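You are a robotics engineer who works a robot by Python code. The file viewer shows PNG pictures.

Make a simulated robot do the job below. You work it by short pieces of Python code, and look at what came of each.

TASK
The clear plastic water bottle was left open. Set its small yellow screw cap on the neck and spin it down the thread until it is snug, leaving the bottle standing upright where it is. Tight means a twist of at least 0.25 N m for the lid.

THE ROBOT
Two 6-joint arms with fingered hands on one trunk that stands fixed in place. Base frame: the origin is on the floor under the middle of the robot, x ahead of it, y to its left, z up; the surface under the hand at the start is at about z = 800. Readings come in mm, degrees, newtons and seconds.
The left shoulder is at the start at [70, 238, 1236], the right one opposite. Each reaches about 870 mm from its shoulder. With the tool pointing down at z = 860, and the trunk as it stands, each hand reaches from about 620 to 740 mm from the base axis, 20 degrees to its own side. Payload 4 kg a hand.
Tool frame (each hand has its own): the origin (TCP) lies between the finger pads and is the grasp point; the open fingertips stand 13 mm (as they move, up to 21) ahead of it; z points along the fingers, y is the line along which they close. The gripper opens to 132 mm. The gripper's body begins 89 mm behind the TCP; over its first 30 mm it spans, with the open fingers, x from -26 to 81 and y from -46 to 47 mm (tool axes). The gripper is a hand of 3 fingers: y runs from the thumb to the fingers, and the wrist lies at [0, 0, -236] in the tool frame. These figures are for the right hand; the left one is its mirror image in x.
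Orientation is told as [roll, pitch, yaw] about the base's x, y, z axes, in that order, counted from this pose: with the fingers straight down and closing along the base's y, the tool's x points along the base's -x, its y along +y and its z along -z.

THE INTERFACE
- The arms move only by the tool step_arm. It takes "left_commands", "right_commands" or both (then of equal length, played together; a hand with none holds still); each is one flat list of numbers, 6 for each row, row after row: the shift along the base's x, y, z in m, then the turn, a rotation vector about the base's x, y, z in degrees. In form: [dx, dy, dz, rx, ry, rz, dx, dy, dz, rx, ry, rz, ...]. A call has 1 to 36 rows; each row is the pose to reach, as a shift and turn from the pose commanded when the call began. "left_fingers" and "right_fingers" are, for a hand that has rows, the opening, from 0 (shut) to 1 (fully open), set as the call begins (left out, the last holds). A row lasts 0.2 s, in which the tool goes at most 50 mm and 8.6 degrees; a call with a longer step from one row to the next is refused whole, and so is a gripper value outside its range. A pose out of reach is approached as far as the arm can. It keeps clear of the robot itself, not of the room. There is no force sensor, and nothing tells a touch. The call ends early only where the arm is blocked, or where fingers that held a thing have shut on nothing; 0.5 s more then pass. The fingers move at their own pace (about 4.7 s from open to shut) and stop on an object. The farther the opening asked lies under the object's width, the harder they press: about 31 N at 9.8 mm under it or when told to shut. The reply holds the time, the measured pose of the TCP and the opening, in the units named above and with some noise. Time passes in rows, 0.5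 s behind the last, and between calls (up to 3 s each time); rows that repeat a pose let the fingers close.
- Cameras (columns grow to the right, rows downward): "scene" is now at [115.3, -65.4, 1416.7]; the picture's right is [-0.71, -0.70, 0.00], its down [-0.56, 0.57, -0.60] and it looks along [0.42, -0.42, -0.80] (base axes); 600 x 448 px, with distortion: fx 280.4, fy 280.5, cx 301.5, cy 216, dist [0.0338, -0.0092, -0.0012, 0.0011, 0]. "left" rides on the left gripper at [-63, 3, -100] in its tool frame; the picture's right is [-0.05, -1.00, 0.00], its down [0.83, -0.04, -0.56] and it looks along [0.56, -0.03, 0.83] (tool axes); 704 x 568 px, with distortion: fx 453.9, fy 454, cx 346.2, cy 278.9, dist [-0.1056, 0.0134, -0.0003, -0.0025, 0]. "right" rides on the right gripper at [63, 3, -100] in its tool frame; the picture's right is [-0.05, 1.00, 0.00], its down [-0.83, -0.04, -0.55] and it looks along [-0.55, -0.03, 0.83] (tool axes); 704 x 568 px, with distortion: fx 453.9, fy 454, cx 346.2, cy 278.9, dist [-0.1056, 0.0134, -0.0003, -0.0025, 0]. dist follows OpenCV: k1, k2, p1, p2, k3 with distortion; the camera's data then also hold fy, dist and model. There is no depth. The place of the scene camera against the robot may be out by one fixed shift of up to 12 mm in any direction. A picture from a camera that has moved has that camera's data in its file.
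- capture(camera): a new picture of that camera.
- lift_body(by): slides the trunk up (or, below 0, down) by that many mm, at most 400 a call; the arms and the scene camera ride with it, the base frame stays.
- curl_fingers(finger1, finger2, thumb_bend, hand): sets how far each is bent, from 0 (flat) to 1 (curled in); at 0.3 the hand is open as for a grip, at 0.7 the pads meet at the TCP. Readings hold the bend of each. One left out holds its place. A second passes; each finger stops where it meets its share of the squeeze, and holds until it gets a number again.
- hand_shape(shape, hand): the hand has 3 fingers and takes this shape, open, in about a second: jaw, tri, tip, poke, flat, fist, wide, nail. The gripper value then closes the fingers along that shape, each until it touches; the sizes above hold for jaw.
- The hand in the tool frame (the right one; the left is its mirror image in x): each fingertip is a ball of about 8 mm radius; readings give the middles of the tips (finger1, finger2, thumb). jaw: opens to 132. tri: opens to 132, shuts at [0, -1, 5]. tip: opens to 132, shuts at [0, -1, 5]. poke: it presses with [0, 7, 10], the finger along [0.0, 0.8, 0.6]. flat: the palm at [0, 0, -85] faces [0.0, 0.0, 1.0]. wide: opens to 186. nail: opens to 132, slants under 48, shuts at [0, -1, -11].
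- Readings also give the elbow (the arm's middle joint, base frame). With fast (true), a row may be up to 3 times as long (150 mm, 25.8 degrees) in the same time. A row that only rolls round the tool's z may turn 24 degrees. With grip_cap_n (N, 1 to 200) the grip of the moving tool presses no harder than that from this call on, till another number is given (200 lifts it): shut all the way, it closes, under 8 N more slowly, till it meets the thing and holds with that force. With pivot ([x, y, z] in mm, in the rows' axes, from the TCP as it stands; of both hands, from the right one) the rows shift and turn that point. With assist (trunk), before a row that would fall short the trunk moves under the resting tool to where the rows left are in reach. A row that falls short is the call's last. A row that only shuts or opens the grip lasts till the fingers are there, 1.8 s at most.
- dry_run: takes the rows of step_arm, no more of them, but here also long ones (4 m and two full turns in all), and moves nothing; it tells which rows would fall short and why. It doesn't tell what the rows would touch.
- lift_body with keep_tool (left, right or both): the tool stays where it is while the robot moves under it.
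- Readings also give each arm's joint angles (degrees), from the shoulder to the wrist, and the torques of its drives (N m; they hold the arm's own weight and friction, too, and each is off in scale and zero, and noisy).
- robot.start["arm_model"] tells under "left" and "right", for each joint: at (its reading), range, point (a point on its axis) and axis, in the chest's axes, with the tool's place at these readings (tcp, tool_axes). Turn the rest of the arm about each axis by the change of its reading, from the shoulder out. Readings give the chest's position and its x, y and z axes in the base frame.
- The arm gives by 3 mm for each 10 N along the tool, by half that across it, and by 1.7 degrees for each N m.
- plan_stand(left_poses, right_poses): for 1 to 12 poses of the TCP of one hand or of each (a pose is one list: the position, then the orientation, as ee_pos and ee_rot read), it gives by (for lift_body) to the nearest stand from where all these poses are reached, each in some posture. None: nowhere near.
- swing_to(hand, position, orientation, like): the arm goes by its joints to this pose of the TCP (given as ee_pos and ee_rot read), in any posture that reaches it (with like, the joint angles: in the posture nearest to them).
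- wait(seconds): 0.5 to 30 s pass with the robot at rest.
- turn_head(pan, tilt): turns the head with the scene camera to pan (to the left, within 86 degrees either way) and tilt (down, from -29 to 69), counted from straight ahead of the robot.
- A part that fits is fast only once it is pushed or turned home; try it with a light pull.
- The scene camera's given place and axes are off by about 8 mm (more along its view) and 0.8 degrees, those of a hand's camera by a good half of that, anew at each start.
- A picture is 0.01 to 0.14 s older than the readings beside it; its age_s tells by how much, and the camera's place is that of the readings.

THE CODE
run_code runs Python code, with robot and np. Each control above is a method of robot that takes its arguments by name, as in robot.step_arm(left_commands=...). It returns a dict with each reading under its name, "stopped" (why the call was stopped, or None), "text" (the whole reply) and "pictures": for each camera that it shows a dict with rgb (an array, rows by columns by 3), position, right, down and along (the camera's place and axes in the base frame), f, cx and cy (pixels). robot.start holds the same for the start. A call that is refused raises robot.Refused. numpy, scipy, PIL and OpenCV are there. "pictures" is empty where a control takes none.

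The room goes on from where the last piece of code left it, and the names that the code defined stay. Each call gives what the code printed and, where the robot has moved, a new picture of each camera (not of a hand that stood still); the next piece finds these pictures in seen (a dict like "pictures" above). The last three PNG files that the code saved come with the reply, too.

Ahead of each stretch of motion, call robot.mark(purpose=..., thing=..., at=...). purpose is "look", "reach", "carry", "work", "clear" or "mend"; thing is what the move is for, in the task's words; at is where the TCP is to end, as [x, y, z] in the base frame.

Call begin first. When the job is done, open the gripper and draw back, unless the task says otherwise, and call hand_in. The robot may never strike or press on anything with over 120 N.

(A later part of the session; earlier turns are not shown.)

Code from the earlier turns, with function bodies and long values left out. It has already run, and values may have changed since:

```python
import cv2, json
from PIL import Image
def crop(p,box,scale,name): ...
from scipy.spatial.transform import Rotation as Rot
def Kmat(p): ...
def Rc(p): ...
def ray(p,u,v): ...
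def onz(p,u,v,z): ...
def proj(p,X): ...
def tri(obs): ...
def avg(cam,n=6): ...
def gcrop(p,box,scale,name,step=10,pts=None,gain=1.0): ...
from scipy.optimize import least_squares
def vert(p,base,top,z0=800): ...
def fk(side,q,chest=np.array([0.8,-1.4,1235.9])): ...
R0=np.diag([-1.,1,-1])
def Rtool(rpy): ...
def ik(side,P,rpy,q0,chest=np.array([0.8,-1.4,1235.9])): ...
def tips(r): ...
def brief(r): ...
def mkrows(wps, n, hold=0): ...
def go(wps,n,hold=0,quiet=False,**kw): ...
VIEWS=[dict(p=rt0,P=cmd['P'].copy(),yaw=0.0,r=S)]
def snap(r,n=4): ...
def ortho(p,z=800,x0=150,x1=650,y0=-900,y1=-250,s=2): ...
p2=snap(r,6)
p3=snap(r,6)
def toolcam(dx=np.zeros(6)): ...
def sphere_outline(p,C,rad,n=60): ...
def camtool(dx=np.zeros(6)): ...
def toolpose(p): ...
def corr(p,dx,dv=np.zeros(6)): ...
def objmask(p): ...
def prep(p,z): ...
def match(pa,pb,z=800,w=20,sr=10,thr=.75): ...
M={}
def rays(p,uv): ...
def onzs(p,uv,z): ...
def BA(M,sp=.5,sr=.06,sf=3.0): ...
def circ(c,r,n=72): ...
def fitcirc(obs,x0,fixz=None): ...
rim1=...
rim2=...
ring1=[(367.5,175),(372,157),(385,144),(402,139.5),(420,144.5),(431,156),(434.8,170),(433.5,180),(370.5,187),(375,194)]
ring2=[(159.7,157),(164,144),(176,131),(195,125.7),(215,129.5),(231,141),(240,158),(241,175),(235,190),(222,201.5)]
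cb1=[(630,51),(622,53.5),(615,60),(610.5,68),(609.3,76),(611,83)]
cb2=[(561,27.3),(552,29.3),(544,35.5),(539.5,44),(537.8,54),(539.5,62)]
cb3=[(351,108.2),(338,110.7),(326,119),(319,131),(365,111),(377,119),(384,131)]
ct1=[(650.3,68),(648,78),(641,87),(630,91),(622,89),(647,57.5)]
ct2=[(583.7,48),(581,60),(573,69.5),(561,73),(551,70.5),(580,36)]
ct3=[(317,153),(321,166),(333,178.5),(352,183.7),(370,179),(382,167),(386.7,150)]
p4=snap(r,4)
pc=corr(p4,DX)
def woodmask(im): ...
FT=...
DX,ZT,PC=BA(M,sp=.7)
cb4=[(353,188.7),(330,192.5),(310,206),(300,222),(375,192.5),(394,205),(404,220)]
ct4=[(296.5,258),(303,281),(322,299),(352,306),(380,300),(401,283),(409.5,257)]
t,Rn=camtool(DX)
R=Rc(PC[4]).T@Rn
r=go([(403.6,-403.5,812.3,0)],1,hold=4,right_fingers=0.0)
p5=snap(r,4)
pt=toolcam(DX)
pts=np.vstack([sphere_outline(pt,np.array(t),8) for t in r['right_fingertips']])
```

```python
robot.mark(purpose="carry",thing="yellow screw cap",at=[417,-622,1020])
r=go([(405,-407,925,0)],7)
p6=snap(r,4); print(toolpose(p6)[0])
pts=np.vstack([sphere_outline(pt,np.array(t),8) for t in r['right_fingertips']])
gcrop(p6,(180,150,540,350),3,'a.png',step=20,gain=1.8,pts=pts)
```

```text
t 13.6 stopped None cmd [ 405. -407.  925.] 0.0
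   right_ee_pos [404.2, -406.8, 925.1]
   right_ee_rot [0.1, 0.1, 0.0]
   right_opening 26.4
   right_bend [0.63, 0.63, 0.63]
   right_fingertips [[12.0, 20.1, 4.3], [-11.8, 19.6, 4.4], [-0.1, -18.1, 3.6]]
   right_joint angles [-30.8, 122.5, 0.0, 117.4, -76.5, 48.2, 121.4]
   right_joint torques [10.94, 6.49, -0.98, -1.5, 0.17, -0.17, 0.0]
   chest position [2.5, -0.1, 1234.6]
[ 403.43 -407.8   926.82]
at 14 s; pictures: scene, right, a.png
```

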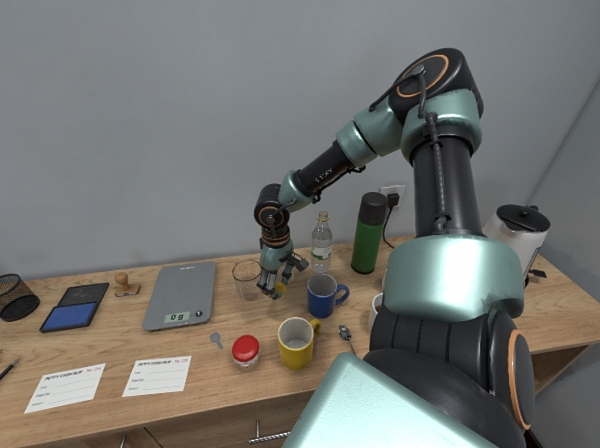

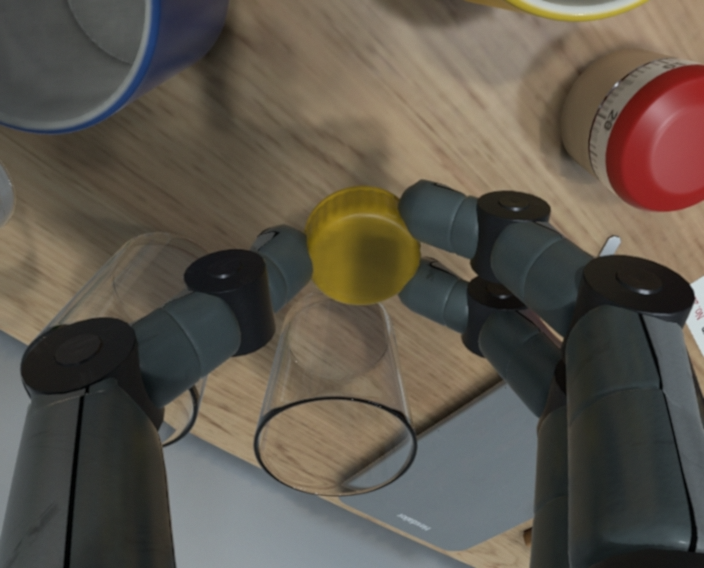

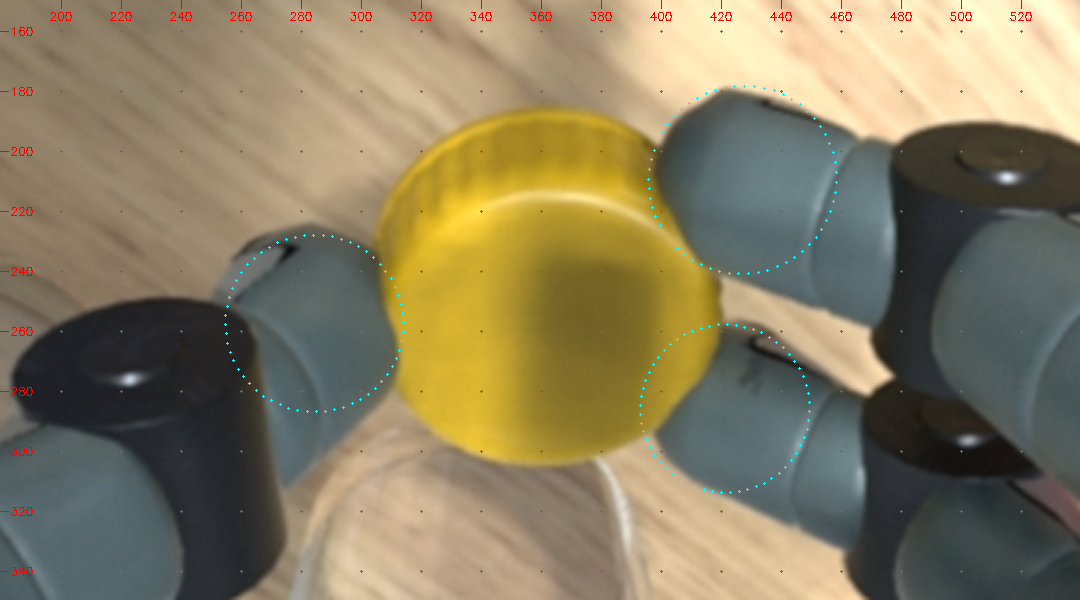

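```python
wps=[(420,-465,1005,70),(426,-545,1052,160),(415,-621.5,1056,245)]
rows,Q=mkrows(wps,32); print(Q[::3], np.abs(np.diff(Q,axis=0)).max(0))
d=robot.dry_run(right_commands=rows); print(d['text'])
if d['text'].startswith('every row'):
    r=go(wps,32)
    print(r['text'])
    p7=snap(r,6); sc7=avg('scene',6); print(toolpose(p7)[0])
    gcrop(p7,(260,90,470,320),4,'a.png',step=10,gain=1.5)
    gcrop(sc7,(280,140,400,285),7,'b.png',gain=1.3)
```

```text
[[ 405.62 -409.11  928.29    2.6 ]
 [ 410.52 -426.08  954.35   23.39]
 [ 415.69 -445.54  981.89   46.96]
 [ 420.14 -465.74 1005.77   70.87]
 [ 423.56 -486.94 1024.62   95.23]
 [ 425.72 -508.93 1038.59  119.95]
 [ 426.39 -531.37 1048.15  144.89]
 [ 425.39 -553.95 1053.81  169.92]
 [ 422.82 -576.49 1056.31  194.95]
 [ 419.18 -599.   1056.69  219.98]
 [ 415.47 -619.   1056.1   242.22]] [1.84 7.53 9.81 8.34]
every row is in reach
right fingertips at the last pose, as now bent (base frame): [[437.0, -619.0, 1053.0], [427.0, -640.0, 1053.0], [398.0, -614.0, 1054.0]]
t 21.2 stopped None cmd [ 415.  -621.5 1056. ] 245.0
   right_ee_pos [414.5, -620.8, 1058.5]
   right_ee_rot [-0.2, 0.0, -115.3]
   right_opening 25.3
   right_bend [0.63, 0.63, 0.63]
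   right_fingertips [[12.0, 20.1, 4.3], [-11.8, 19.6, 4.4], [-0.1, -18.1, 3.6]]
   right_joint angles [-4.0, 102.3, 0.0, 82.3, -77.2, 87.7, -162.2]
   right_joint torques [9.65, 13.08, -1.14, -1.4, 0.21, -0.14, -0.05]
   chest position [2.2, -0.7, 1234.6]
t: 21.2
left_ee_pos: [313.9, 324.8, 1098.6]
left_ee_rot: [0.0, 0.0, 0.0]
left_opening: 132.2
left_shape: jaw
left_bend: [0.3, 0.3, 0.3]
left_fingertips: [[-12.3, 73.6, 4.1], [12.0, 73.4, 5.3], [0.1, -75.0, 3.4]]
left_joint angles: [11.9, 118.6, 0.0, 139.4, -61.7, 77.2, -46.8]
left_joint torques: [5.24, 8.86, 0.21, -2.98, -0.12, -0.02, 0.07]
left_elbow: [67.9, 518.7, 1391.4]
right_ee_pos: [414.5, -620.8, 1058.5]
right_ee_rot: [-0.2, 0.0, -115.3]
right_opening: 25.3
right_shape: jaw
right_bend: [0.63, 0.63, 0.63]
right_fingertips: [[12.0, 20.1, 4.3], [-11.8, 19.6, 4.4], [-0.1, -18.1, 3.6]]
right_joint angles: [-4.0, 102.3, 0.0, 82.3, -77.2, 87.7, -162.2]
right_joint torques: [9.65, 13.08, -1.14, -1.4, 0.21, -0.14, -0.05]
right_elbow: [106.4, -549.1, 1304.0]
right joints allow a turn about the tool's z of: [330.0, -10.0]
trunk travel left (down, up): [-681.0, 259.0]
chest position: [2.2, -0.7, 1234.6]
chest axes: [[1.0, 0.0, -0.0015], [0.0, 1.0, 0.0006], [0.0015, -0.0006, 1.0]]
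head pan, tilt: [-55.1, 36.0]
[ 414.27 -621.91 1058.48]
at 21 s; pictures: scene, right, a.png, b.png
```

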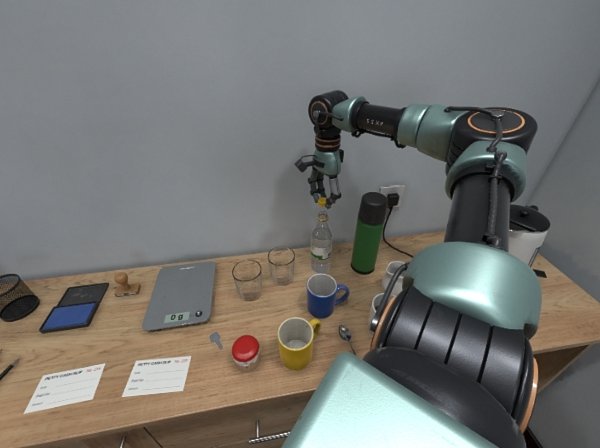

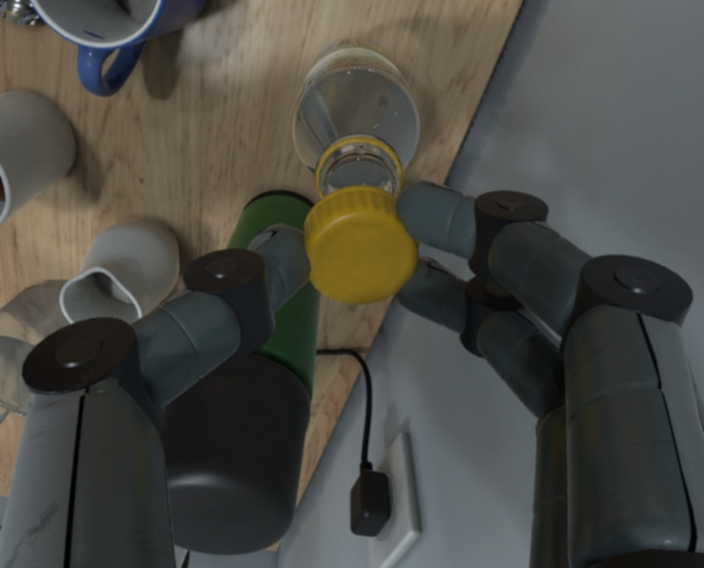

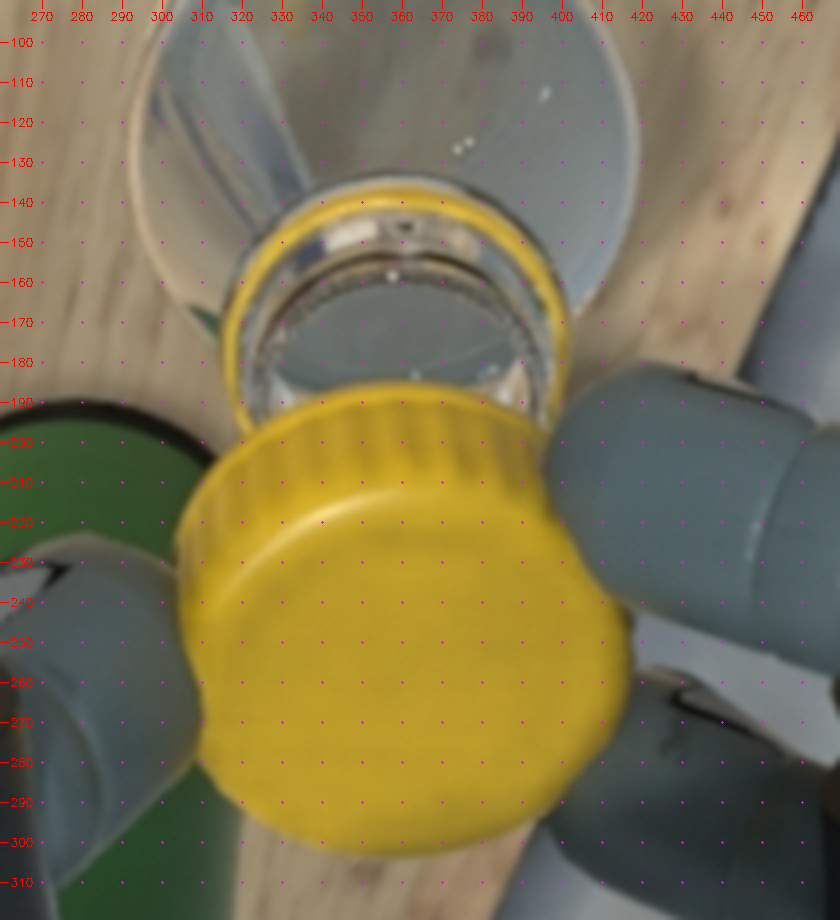

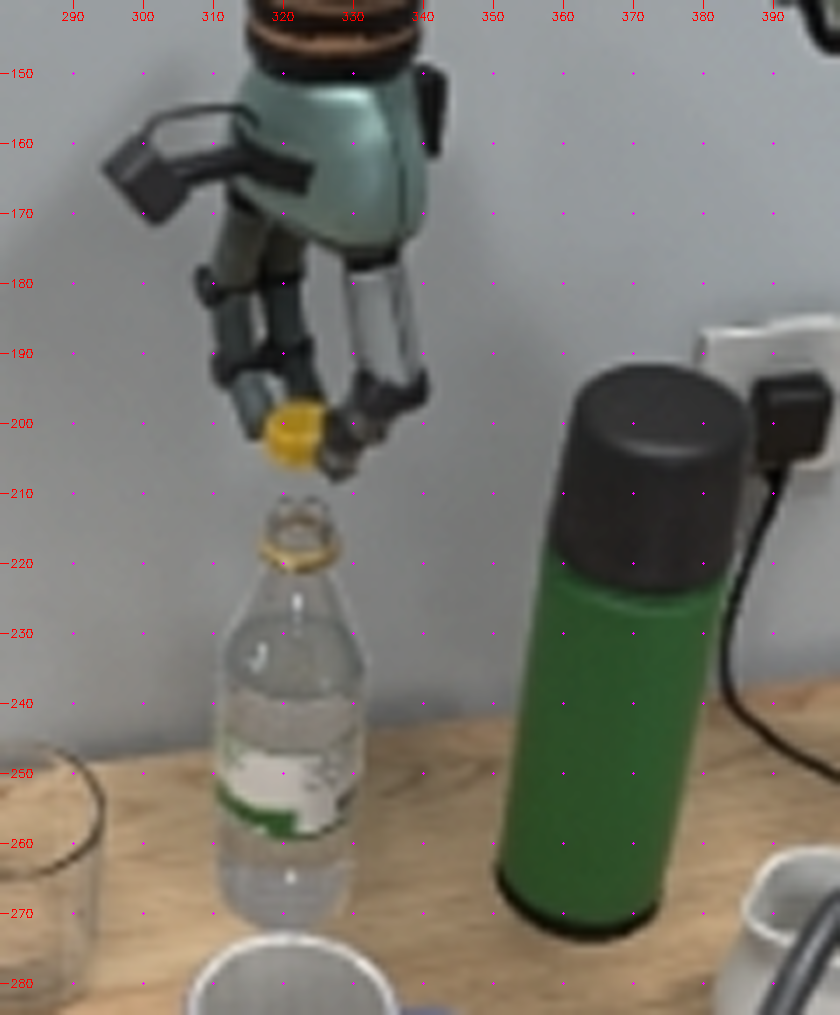

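```python
CYL=[(417,-622,34,1015),(486,-518,43,892),(524,-418,43,892),(403,-404,18,814),(398,-277,33,860)]
BX=dict(x0=180,x1=700,y0=-860,y1=-230,s=1.5)
for a in (0,1,2):
    M[a,7]=match(VIEWS[a]['p'],VIEWS[7]['p'],z=802,w=18,sr=14,thr=.72)
    if M[a,7]: D=np.array([m[3] for m in M[a,7]]); print(a,len(D),np.median(D,0),D.std(0))
DX,ZT,PC=BA(M,sp=.7)
ring7=[(315.7,178),(318,163),(327,149),(342,139),(359,136),(376,139),(390,149),(398.5,163),(401,178),(317.5,190)]
rim7=[(322.5,186),(326,172),(337,159),(348,154),(360,152.3),(372,154.5),(384,162),(392,173),(395,188)]
xr,e=fitcirc([(PC[1],rim1),(PC[2],rim2),(PC[7],rim7)],[419,-622,1003,13]);print('rim',xr,e)
xg,e=fitcirc([(PC[1],ring1),(PC[2],ring2),(PC[7],ring7)],[419,-622,992,15]);print('ring',xg,e)
print('ring7 only',fitcirc([(PC[7],ring7)],xg,xg[2]))
def tcp_of(pc):
    t,Rn=camtool(DX); R=Rc(pc).T@Rn; return pc['position']-R@t,R
P5,_=tcp_of(PC[4]); P7,R7=tcp_of(PC[7]); print(P5,P7,Rot.from_matrix(R7@R0).as_euler('xyz',degrees=True))
print('cap bottom',fitcirc([(PC[1],cb1),(PC[2],cb2),(PC[3],cb3),(PC[4],cb4)],[402,-402,801,15]),fitcirc([(PC[4],cb4)],[402,-402,801,15],ZT))
xt,e=fitcirc([(PC[1],ct1),(PC[2],ct2),(PC[3],ct3),(PC[4],ct4)],[402,-402,813,15]);print('cap top',xt,fitcirc([(PC[4],ct4)],[402,-402,801,15],xt[2]))
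cb7=[(303.3,225),(309,210),(322,196.5),(340,187.5),(360,184.7),(380,188),(394,196)]
ct7=[(309,279),(320,292),(338,301),(358,303.7),(378,301),(394,293),(411,275),(417.5,255)]
for dz in (11,12,13,14): print(dz,fitcirc([(PC[7],cb7)],[417,-622,1045,15],P7[2]-dz)[0][[0,1,3]],fitcirc([(PC[7],ct7)],[417,-622,1045,15],P7[2]-dz+xt[2]-ZT)[0][[0,1,3]])
print('from tips',P7+R7@[0,2.75,4])
```

```text
0 47 [0.22 1.11 0.  ] [0.61 0.73 0.  ]
1 3 [1.04 0.15 0.  ] [0.14 0.13 0.  ]
2 1 [ 0.59 -0.89  0.  ] [0. 0. 0.]
dx [-0.67 -1.45 -2.44 -0.04  0.1  -0.37] z 802.6709634388164 sd [0.45 0.34 0.8  0.05 0.06 0.12 0.97] rms 1.126728652053283
[[ 0.24  0.2   0.38 -0.05 -0.01  0.12]
 [ 0.2   0.53 -0.9   0.03  0.06  0.01]
 [-1.02  0.29  0.54 -0.07  0.02  0.  ]
 [ 0.09 -0.71 -0.85 -0.02 -0.01 -0.01]
 [ 0.5  -0.12  1.24  0.09 -0.02 -0.05]
 [ 0.    0.    0.    0.    0.    0.  ]
 [ 0.    0.    0.    0.    0.    0.  ]
 [ 0.01 -0.16 -0.04 -0.04 -0.01 -0.06]]
ft [ 0.19 -2.47 -0.86  0.35  2.49  1.21 -1.28 -0.81 -1.06  0.58 -1.13  0.4 ]
rim [ 417.36 -622.72 1013.27   13.29] 0.35988660014751894
ring [ 417.27 -622.57 1002.46   16.04] 0.29161542324073086
ring7 only (array([ 417.65, -622.3 , 1002.46,   15.7 ]), np.float64(0.0644136723740807))
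[ 401.91 -403.45  814.91] [ 414.27 -622.07 1058.44] [  -0.15   -0.09 -115.24]
cap bottom (array([ 402.15, -403.02,  803.77,   16.06]), np.float64(0.17069331479142452)) (array([ 402.36, -402.93, 1783.36,   15.83]), np.float64(0.0390313584798781))
cap top [ 402.17 -402.86  814.08   15.37] (array([ 402.42, -402.91,  801.  ,   15.05]), np.float64(0.05968986711745398))
11 [ 416.67 -621.98   15.8 ] [ 416.8  -621.8    15.21]
12 [ 416.44 -622.47   15.94] [ 416.55 -622.35   15.36]
13 [ 416.21 -622.97   16.08] [ 416.3  -622.89   15.51]
14 [ 415.98 -623.46   16.22] [ 416.04 -623.44   15.66]
from tips [ 416.75 -623.25 1054.44]
at 21 s; pictures: none, as the robot has not moved
```

```python
r=go([(415.9,-621.8,1026.5,245)],5,hold=1)
p8=snap(r,6); sc8=avg('scene',6); print(toolpose(p8)[0])
pc=corr(p8,DX)
pts=np.vstack([proj(pc,circ([417.65,-622.3,1002.46],15.7))])
gcrop(p8,(260,60,470,320),4,'a.png',step=10,gain=1.5,pts=pts)
gcrop(sc8,(290,170,360,285),9,'b.png',gain=1.3)
```

```text
t 22.6 stopped None cmd [ 415.9 -621.8 1026.5] 245.0
   right_ee_pos [413.3, -621.5, 1026.9]
   right_ee_rot [-0.2, 0.0, -114.8]
   right_opening 25.3
   right_bend [0.63, 0.63, 0.63]
   right_fingertips [[12.0, 20.1, 4.3], [-11.8, 19.6, 4.4], [-0.1, -18.1, 3.6]]
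   right_joint angles [-5.0, 98.9, 0.0, 83.2, -80.5, 86.2, -161.9]
   right_joint torques [8.89, 13.13, -1.47, -1.29, 0.22, -0.2, 0.04]
   chest position [2.1, -0.8, 1234.6]
[ 415.41 -620.32 1029.44]
at 23 s; pictures: scene, right, a.png, b.png
```

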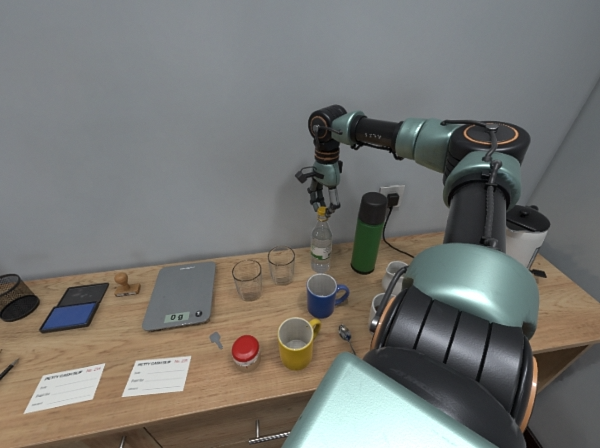

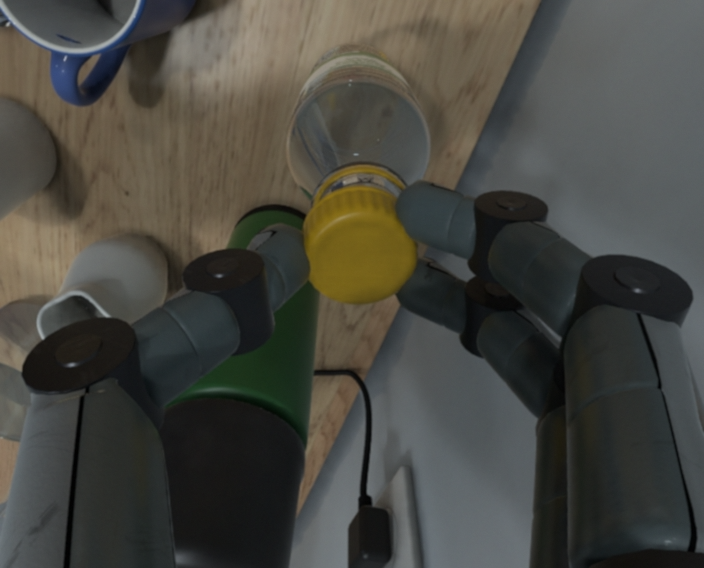

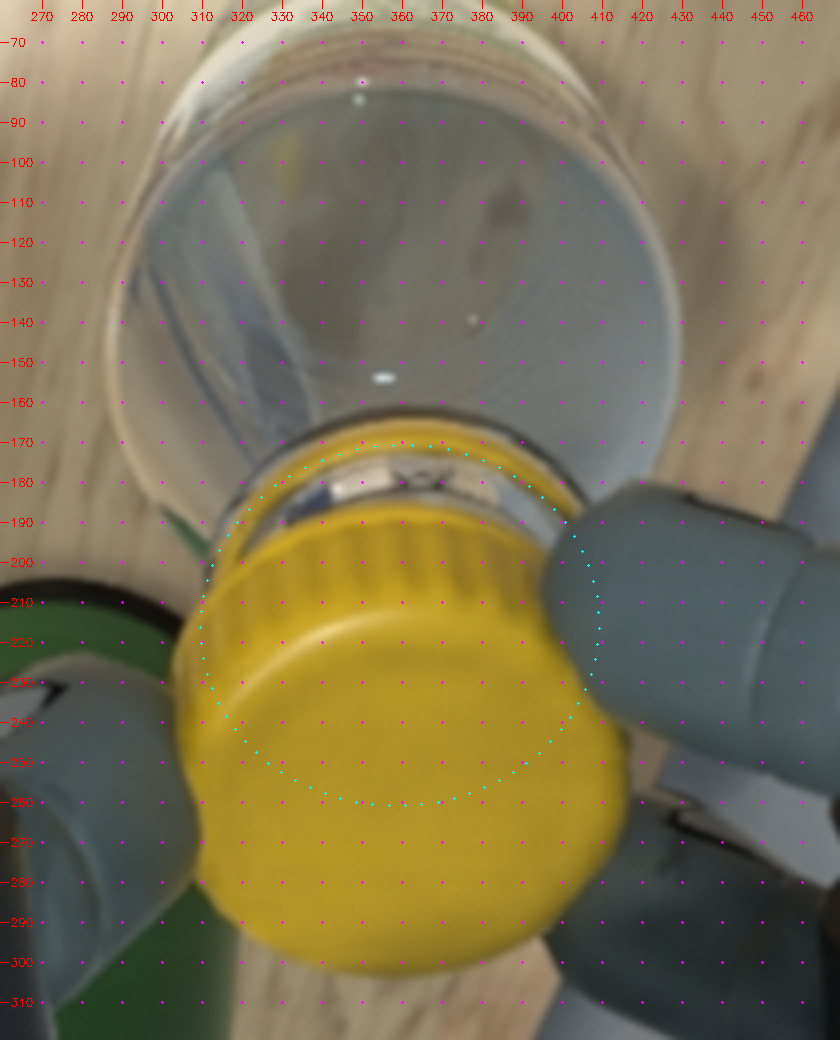

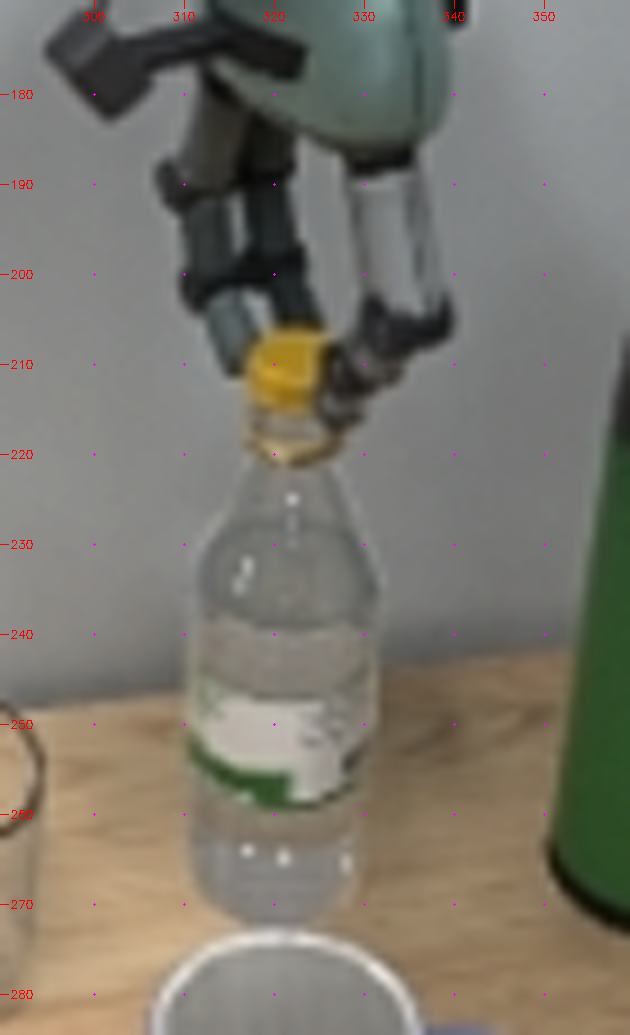

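```python
for a in (0,7):
    M[a,8]=match(VIEWS[a]['p'],VIEWS[8]['p'],z=802,w=18,sr=14,thr=.75)
    if M[a,8]: D=np.array([m[3] for m in M[a,8]]); print(a,len(D),np.median(D,0),D.std(0))
ring8=[(313,200),(319,187),(330,175),(345,167),(362,164.3),(380,167.5),(394,175),(404,185)]
RINGS={1:ring1,2:ring2,7:ring7,8:ring8}
def BA2(M,sp=.8,sr=.08,sf=3.0):
    nv=len(VIEWS)
    off=np.array([np.array(v['r']['right_ee_pos'])-toolpose(v['p'])[0] for v in VIEWS])/2
    def f(x):
        dx=x[:6];z=x[6];g=x[7:11];dv=x[11:].reshape(nv,6); ps=[corr(v['p'],dx,d) for v,d in zip(VIEWS,dv)]; res=[dx[:3]/3,dx[3:]/.4,((dv[:,:3]-off)/sp).ravel(),(dv[:,3:]/sr).ravel()]
        for (a,b),m in M.items():
            if not m: continue
            A=onzs(ps[a],[k[0] for k in m],z);B=onzs(ps[b],[k[1] for k in m],z); e=((A-B)[:,:2]/.3).ravel(); res.append(np.sign(e)*np.sqrt(np.log1p(e*e)+1e-14))
        for i,uv in RINGS.items(): res.append((np.linalg.norm(onzs(ps[i],uv,g[2])[:,:2]-g[:2],axis=1)-g[3])/.25)
        pt=toolcam(dx)
        for X,uv in FT: res.append((proj(pt,X)[0]-uv)/sf)
        return np.concatenate(res)
    x0=np.zeros(11+6*nv);x0[6]=802;x0[7:11]=[417.4,-622.4,1002.4,15.8]
    s=least_squares(lambda y:f(y-10),x0+10,diff_step=1e-5); s.x-=10; C=np.linalg.inv(s.jac.T@s.jac)
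    print('dx',s.x[:6],'z',s.x[6],'ring',s.x[7:11],'sd',np.sqrt(np.diag(C))[:11],'rms',np.sqrt(np.mean(s.fun**2))); print(s.x[11:].reshape(nv,6))
    return s.x[:6],s.x[6],s.x[7:11],[corr(v['p'],s.x[:6],d) for v,d in zip(VIEWS,s.x[11:].reshape(nv,6))]
DX,ZT,G,PC=BA2(M)
print('cap on table',fitcirc([(PC[4],cb4)],[402,-402,801,15],ZT)[0][[0,1,3]],tcp_of(PC[4])[0],tcp_of(PC[5])[0])
xr,e=fitcirc([(PC[1],rim1),(PC[2],rim2),(PC[7],rim7)],[419,-622,1003,13]);print('rim',xr,e)
for i in (7,8):
    P,R=tcp_of(PC[i]); print(i,P,Rot.from_matrix(R@R0).as_euler('xyz',degrees=True))
    for dz in (11,12,13): print('  ',dz,fitcirc([(PC[i],cb7)],[417,-622,1045,15],P[2]-dz)[0][[0,1,3]])
```

```text
0 42 [1.93 2.56 0.  ] [0.56 0.89 0.  ]
7 119 [1.78 1.41 0.  ] [0.21 0.32 0.  ]
dx [-1.34 -1.38 -1.92 -0.09  0.17 -0.34] z 802.3111224370847 ring [ 417.61 -622.58 1002.13   15.97] sd [0.38 0.31 0.76 0.04 0.05 0.13 0.96 0.4  0.38 0.88 0.06] rms 0.6997971575887248
[[ 0.67  0.13 -0.03 -0.03 -0.01  0.1 ]
 [ 0.57  0.17 -1.66  0.05  0.05  0.01]
 [-0.66 -0.05  0.02 -0.08  0.02 -0.01]
 [ 0.39 -1.28 -0.93 -0.02 -0.01 -0.01]
 [ 0.63 -0.61  1.4   0.09 -0.02 -0.06]
 [-0.17  0.08 -0.43  0.    0.    0.  ]
 [ 0.38  0.5  -0.86  0.    0.    0.  ]
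 [ 0.04  0.31 -0.04 -0.06 -0.04 -0.1 ]
 [-1.41 -1.07 -0.63  0.03  0.03  0.08]]
cap on table [ 402.98 -403.29   15.83] [ 402.03 -403.94  815.07] [ 403.37 -403.18  813.73]
rim [ 417.72 -622.74 1012.95   13.21] 0.3634306992199579
7 [ 414.31 -621.61 1058.44] [  -0.11   -0.1  -115.27]
   11 [ 416.72 -621.77   15.72]
   12 [ 416.49 -622.26   15.86]
   13 [ 416.26 -622.75   15.99]
8 [ 414.   -621.39 1028.8 ] [  -0.18   -0.01 -114.82]
   11 [ 416.41 -621.53   15.73]
   12 [ 416.18 -622.02   15.87]
   13 [ 415.96 -622.51   16.  ]
at 23 s; pictures: none, as the robot has not moved
```

```python
r=go([(417.2,-622.4,1025.3,245),(417.5,-622.5,1021,245)],4,hold=1)
p9=snap(r,6); print(toolpose(p9)[0])
def wmask(p):
    return woodmask(p['rgb'])
def vo(p,refs=(7,),guess=None,verbose=True):
    # pose of the tool from wood grain against calibrated views
    pc=corr(p,DX); obs=[]
    for a in refs:
        m=match(PC[a],pc,z=ZT,w=18,sr=12,thr=.72)
        if m: obs.append((onzs(PC[a],[k[0] for k in m],ZT),np.array([k[1] for k in m])))
    X=np.vstack([o[0] for o in obs]);uv=np.vstack([o[1] for o in obs])
    def f(y):
        d=y-10; e=((onzs(corr(p,DX,d),uv,ZT)-X)[:,:2]/.3).ravel(); return np.r_[np.sign(e)*np.sqrt(np.log1p(e*e)+1e-14),d[:3]/1.2,d[3:]/.08]
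    s=least_squares(f,np.zeros(6)+10,diff_step=1e-5); pc=corr(p,DX,s.x-10); P,R=tcp_of(pc)
    if verbose: print('VO n',len(X),'tcp',P,'rpy',Rot.from_matrix(R@R0).as_euler('xyz',degrees=True),'cap bottom',P+R@CAPT)
    return pc
P,R=tcp_of(PC[8]); CAPT=R.T@(np.array([416.23,-621.92,P[2]-11.8])-P); print(CAPT)
pc=vo(p9,(7,8))
gcrop(p9,(260,60,470,320),4,'a.png',step=10,gain=1.5,pts=np.vstack([proj(pc,circ(G,G[3])),cb7,ct7]))
```

```text
t 23.6 stopped None cmd [ 417.5 -622.5 1021. ] 245.0
   right_ee_pos [416.4, -621.3, 1023.4]
   right_ee_rot [-0.1, -0.1, -114.8]
   right_opening 25.1
   right_bend [0.63, 0.64, 0.63]
   right_fingertips [[11.8, 18.5, 3.9], [-11.8, 18.3, 4.1], [-0.6, -19.6, 2.1]]
   right_joint angles [-7.8, 100.7, 0.0, 82.7, -78.4, 83.7, -162.4]
   right_joint torques [7.73, 11.43, -1.4, -1.5, 0.14, -0.17, 0.11]
   chest position [0.5, 0.0, 1235.0]
[ 416.65 -622.01 1025.18]
[ 0.46  2.28 11.79]
VO n 241 tcp [ 415.95 -621.74 1025.15] rpy [  -0.08   -0.15 -114.77] cap bottom [ 418.18 -622.3  1013.35]
at 24 s; pictures: scene, right, a.png
```

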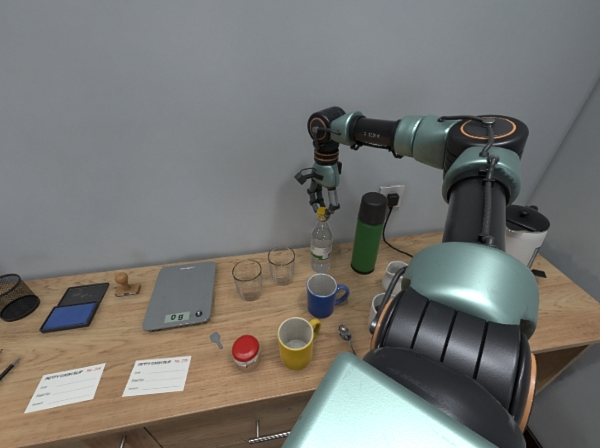

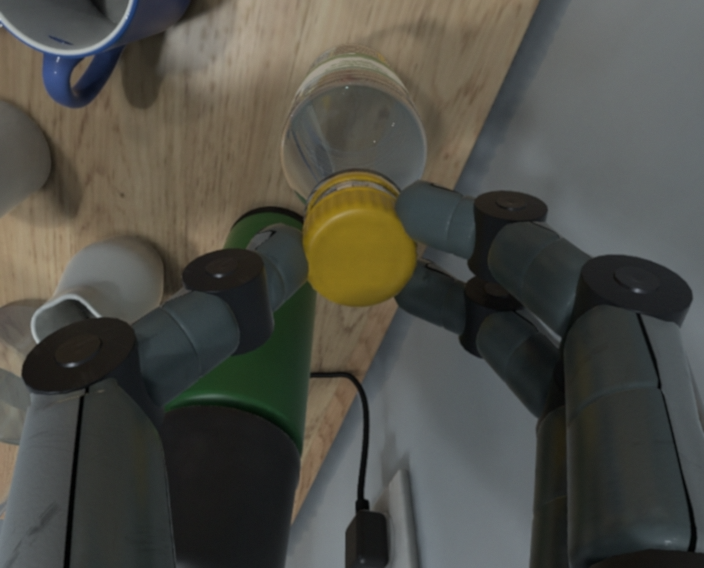

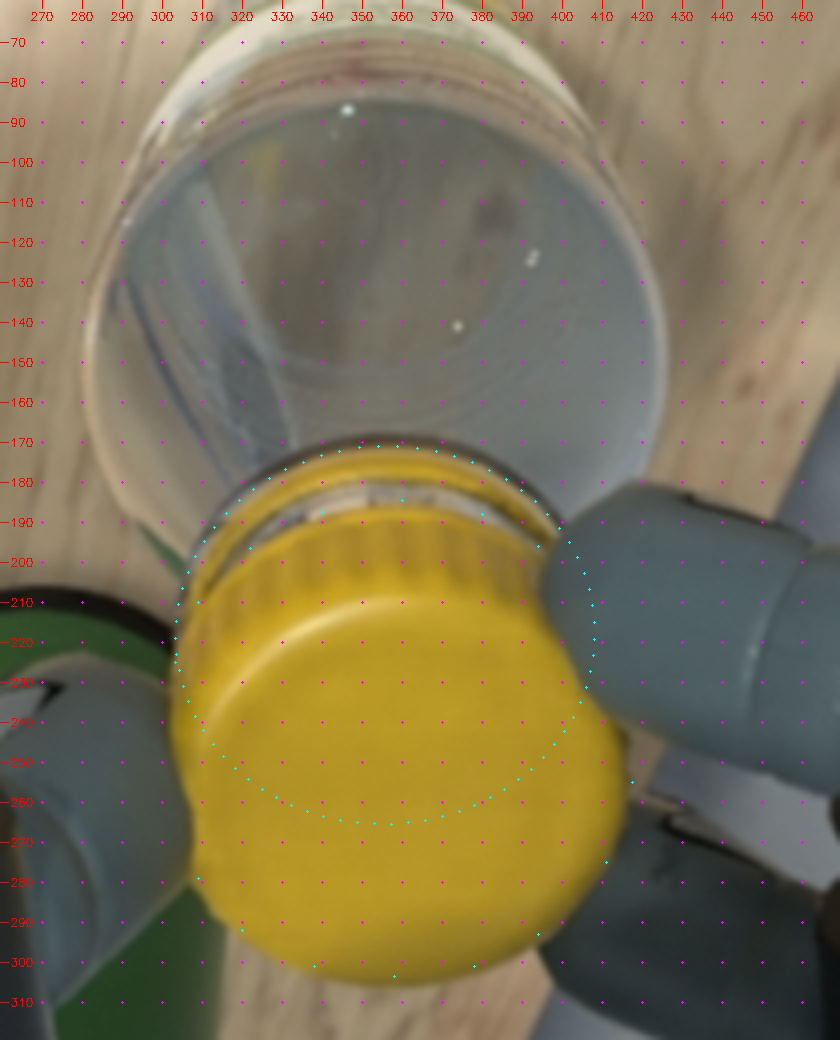

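```python
def enh(p,box=(290,160,430,320),s=6):
    x0,y0,x1,y1=box; a=p['rgb'][y0:y1,x0:x1].astype(np.float32); g=a[...,0]+a[...,1]-1.0*a[...,2]
    m=np.median(g[70:130,40:100]); g=np.clip((g/m-0.6)/0.6,0,1)*255
    q=np.zeros(p['rgb'].shape,np.uint8); q[y0:y1,x0:x1]=g[...,None]; return q
p9=avg('right',12)
gcrop(enh(p4),(290,160,430,320),6,'a.png'); gcrop(enh(p8),(290,160,430,320),6,'b.png'); gcrop(enh(p9),(290,160,430,320),6,'c.png')
```

```text
at 24 s; pictures: a.png, b.png, c.png
```

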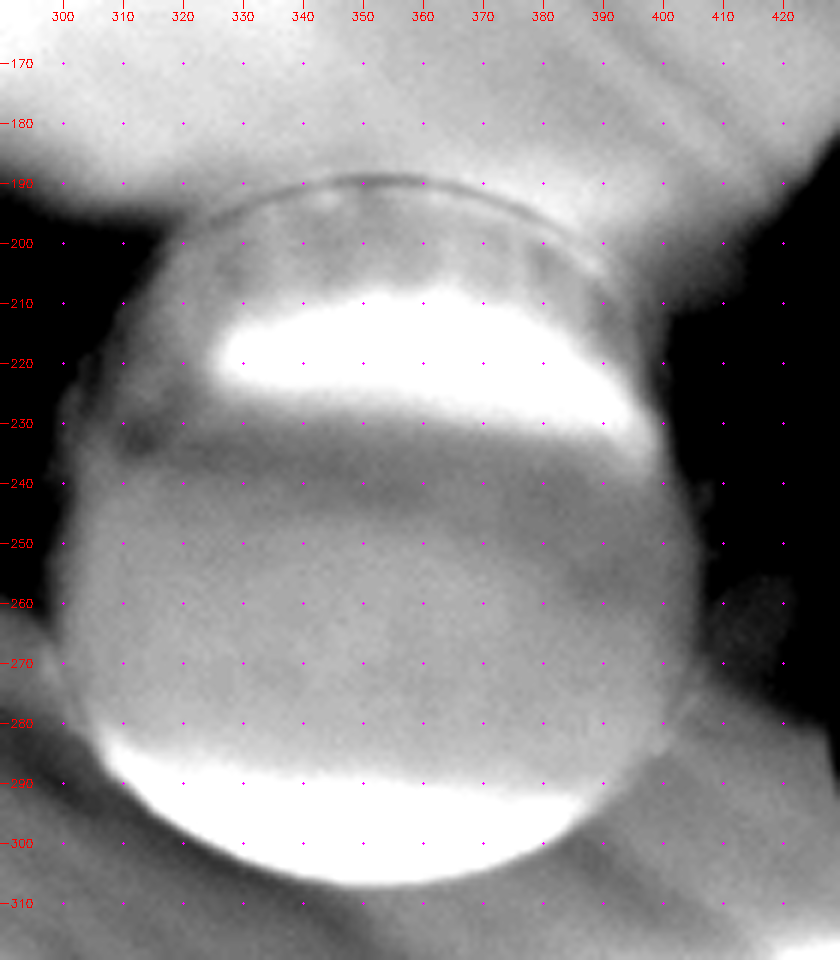

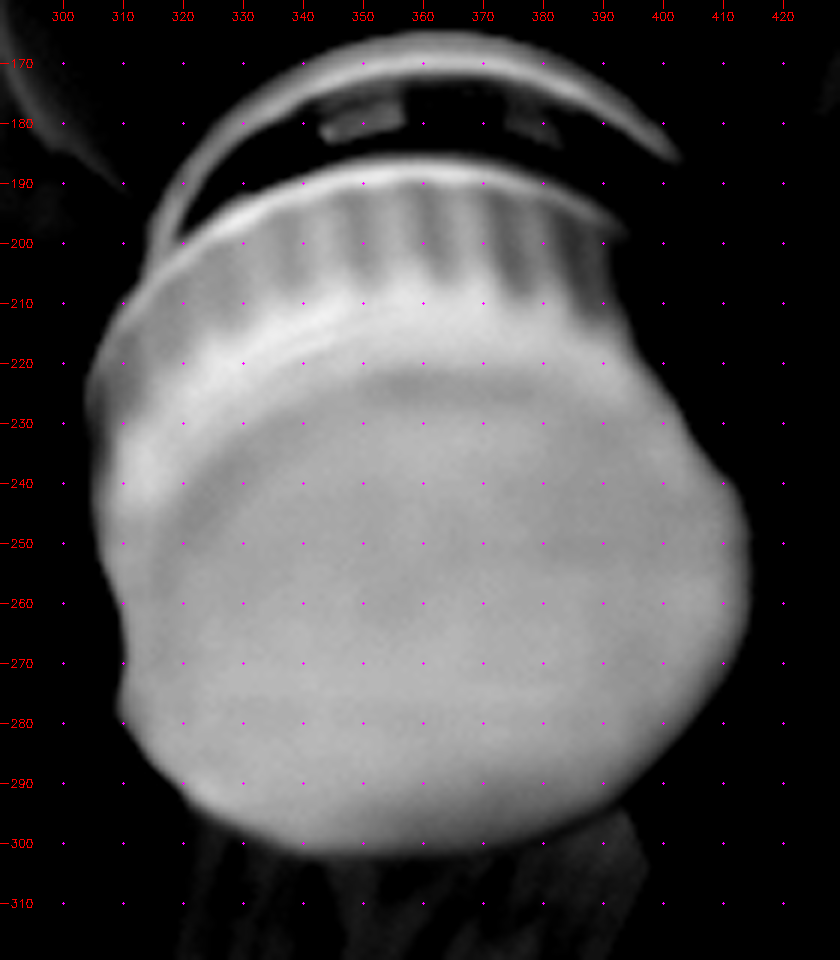

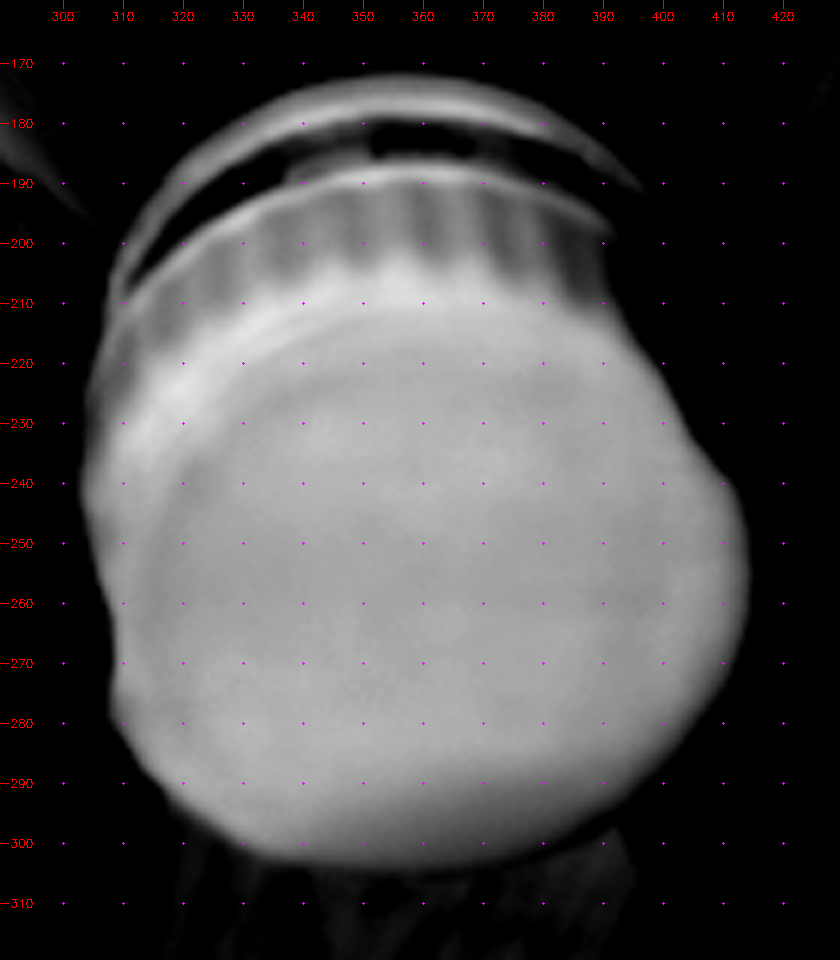

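```python
from scipy.ndimage import map_coordinates, gaussian_filter
def yel(p):
    a=p['rgb'].astype(np.float32); return gaussian_filter((a[...,0]+a[...,1])/2-a[...,2],0.6)
def edges(p,c,angs,rr):
    Y=yel(p); out=[]
    for a in np.radians(angs):
        r0=rr(a); t=np.arange(r0-5,r0+5,.1); v=map_coordinates(Y,[c[1]+t*np.sin(a),c[0]+t*np.cos(a)],order=3); k=np.argmin(np.gradient(v)); out.append([c[0]+t[k]*np.cos(a),c[1]+t[k]*np.sin(a)])
    return np.array(out)
for n,p,u in [('4',p4,353),('5',p5,361),('6',p6,361),('7',p7,360),('8',p8,360),('9',p9,359)]:
    a=p['rgb'].astype(float); col=a[:,u-3:u+4].mean(1)
    e=edges(p,(u,245.5),[-90,90],lambda a:59)
    b=cv2.resize(col[200:225,2][:,None],(1,250),interpolation=cv2.INTER_CUBIC).ravel()
    print(n,e[:,1],'hl',200+(np.argmax(b)-4.5)/10)
im=np.hstack([cv2.resize(np.clip(p['rgb'][165:320,285:430]*g,0,255).astype(np.uint8),None,fx=4,fy=4,interpolation=cv2.INTER_CUBIC) for p,g in [(p4,2.2),(p5,2.2)]])
im2=np.hstack([cv2.resize(np.clip(p['rgb'][165:320,285:430]*g,0,255).astype(np.uint8),None,fx=4,fy=4,interpolation=cv2.INTER_CUBIC) for p,g in [(p8,1.7),(p9,1.7)]])
Image.fromarray(np.vstack([im,im2])).save('a.png')
sc9=avg('scene',10)
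Image.fromarray(np.hstack([cv2.resize(np.clip(p['rgb'][195:235,305:340]*1.5,0,255).astype(np.uint8),None,fx=14,fy=14,interpolation=cv2.INTER_CUBIC) for p in (sc8,sc9)])).save('b.png')
```

```text
4 [189.5 306.2] hl 215.55
5 [186.3 304.1] hl 214.55
6 [185.6 304.4] hl 214.65
7 [185.4 303.3] hl 213.35
8 [185.5 303.3] hl 213.45
9 [186.1 305.9] hl 210.35
at 24 s; pictures: a.png, b.png
```

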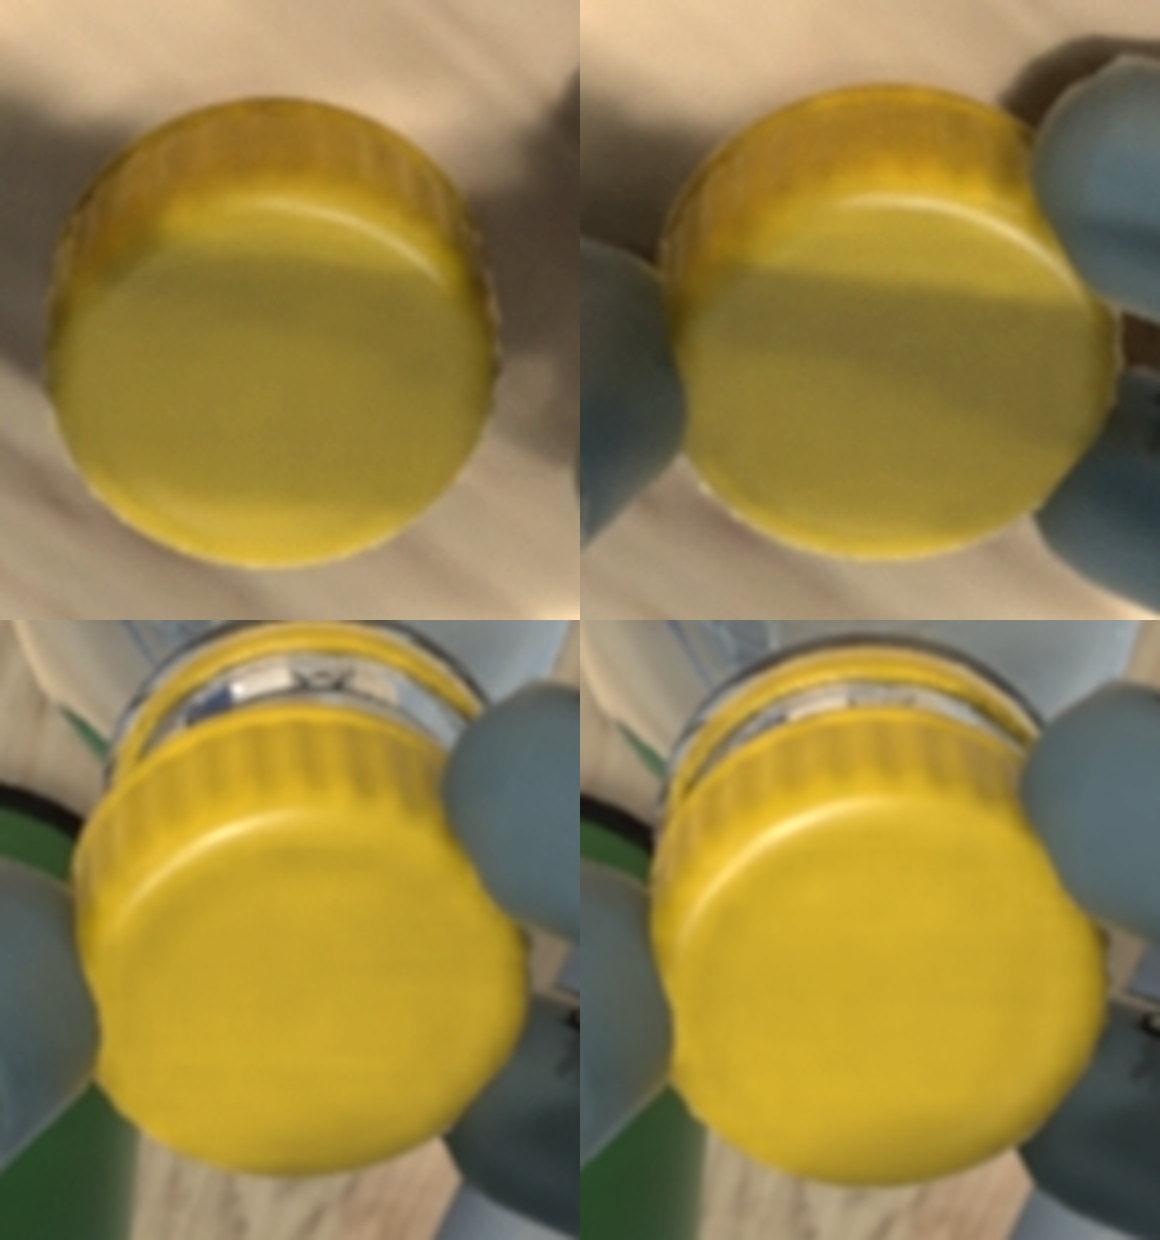

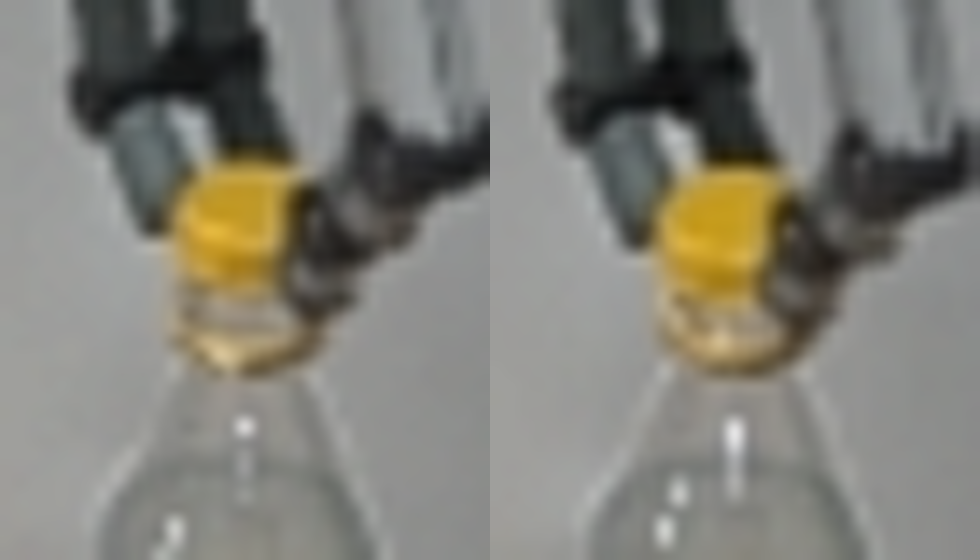

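```python
from scipy.spatial import ConvexHull
def capmodel(x,sh):
    Rb,Rt,H=sh; f=1.5
    pts=[circ([0,0,0.2],Rb,120)]+[circ([0,0,H-f+f*np.sin(a)],Rt-f+f*np.cos(a),120) for a in np.radians([0,20,40,60])]
    return np.vstack(pts)@Rot.from_rotvec(np.radians([x[3],x[4],0])).as_matrix().T+x[:3]
def sil(p,X,uv):
    eq=ConvexHull(proj(p,X)).equations; return (np.array(uv)@eq[:,:2].T+eq[:,2]).max(1)
def hl(p,c,angs,r0):
    B=gaussian_filter(p['rgb'][...,2].astype(np.float32),.8); out=[]
    for a in np.radians(angs):
        t=np.arange(r0-8,r0+8,.1); v=map_coordinates(B,[c[1]+t*np.sin(a),c[0]+t*np.cos(a)],order=3); k=np.argmax(v); out.append([c[0]+t[k]*np.cos(a),c[1]+t[k]*np.sin(a)])
    return np.array(out)
def hlm(x,sh,rh): return circ([0,0,sh[2]-.1],rh,120)@Rot.from_rotvec(np.radians([x[3],x[4],0])).as_matrix().T+x[:3]
E4=edges(p4,(353,248),range(0,360,10),lambda a:57); E3=edges(p3,(352,146),range(0,360,10),lambda a:36); H4=hl(p4,(353,262),range(-95,-35,8),47)
E2=edges(p2,(561,50),range(-70,120,15),lambda a:22.5)
s=least_squares(lambda y:np.r_[sil(PC[4],capmodel([y[0],y[1],ZT,0,0],y[2:5]),E4),sil(PC[3],capmodel([y[6],y[7],ZT,0,0],y[2:5]),E3),sil(PC[1],capmodel([y[8],y[9],ZT,0,0],y[2:5]),cb1+ct1),sil(PC[4],hlm([y[0],y[1],ZT,0,0],y[2:5],y[5]),H4)],[402.8,-403.2,15.7,15.5,12,13.5,402.8,-403.2,402.8,-403.2],diff_step=1e-4)
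print(s.x,np.sqrt(np.mean(s.fun**2))); SH=s.x[2:5];RH=s.x[5]
def capfit(p,pc,z0,c=(360,245),ha=range(-150,-90,8),name=None):
    E=edges(p,c,list(range(-140,-55,7))+list(range(58,135,7))+[2,8,14,20],lambda a:58.5); H=hl(p,(c[0],260),ha,49)
    def f(y):
        x=np.r_[y[:3],y[3:5]-10]; return np.r_[sil(pc,capmodel(x,SH),E),sil(pc,hlm(x,SH,y[5]),H),(y[5]-RH)/.3]
    P,R=tcp_of(pc); b=P+R@CAPT
    s=least_squares(f,[b[0],b[1],b[2],10,10,RH],diff_step=1e-4,loss='soft_l1',f_scale=.5); x=np.r_[s.x[:3],s.x[3:5]-10]
    print('cap',x,'rms',np.sqrt(np.mean(s.fun**2)).round(2),'rh',s.x[5].round(2),'in tool',R.T@(x[:3]-P),'tilt tool',R.T@np.r_[x[3:],0])
    if name: gcrop(p,(285,160,435,320),6,name,gain=1.5,pts=np.vstack([E,H]))
    return x
capfit(p5,PC[5],0,(361,245),range(-100,-45,8)); capfit(p6,PC[6],0,(361,245),range(-100,-45,8)); capfit(p8,PC[8],0); pc9=vo(p9,(7,8)); capfit(p9,pc9,0,(359,245),name='a.png'); print(G,xr)
```

```text
[ 402.44 -403.41   15.1    14.68   13.24   13.32  403.95 -403.08  402.71
 -403.47] 1.3276378818883514
cap [ 401.48 -400.41  803.65   -1.41    2.51] rms 0.4 rh 13.36 in tool [ 1.88  2.75 10.09] tilt tool [1.41 2.51 0.  ]
cap [ 402.   -404.44  915.82   -1.18    2.05] rms 0.27 rh 13.36 in tool [ 1.82  2.87 10.14] tilt tool [ 1.18  2.06 -0.  ]
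cap [ 416.3  -620.84 1017.76    2.96    2.99] rms 0.45 rh 13.37 in tool [ 1.47  1.89 11.04] tilt tool [ 3.96  1.43 -0.01]
VO n 241 tcp [ 415.93 -621.73 1025.14] rpy [  -0.08   -0.15 -114.77] cap bottom [ 418.17 -622.29 1013.34]
cap [ 418.05 -621.42 1015.14   -1.91    4.34] rms 0.39 rh 13.28 in tool [ 1.2   1.81 10.  ] tilt tool [ 3.14 -3.55 -0.  ]
[ 417.61 -622.58 1002.13   15.97] [ 417.72 -622.74 1012.95   13.21]
at 24 s; pictures: a.png
```

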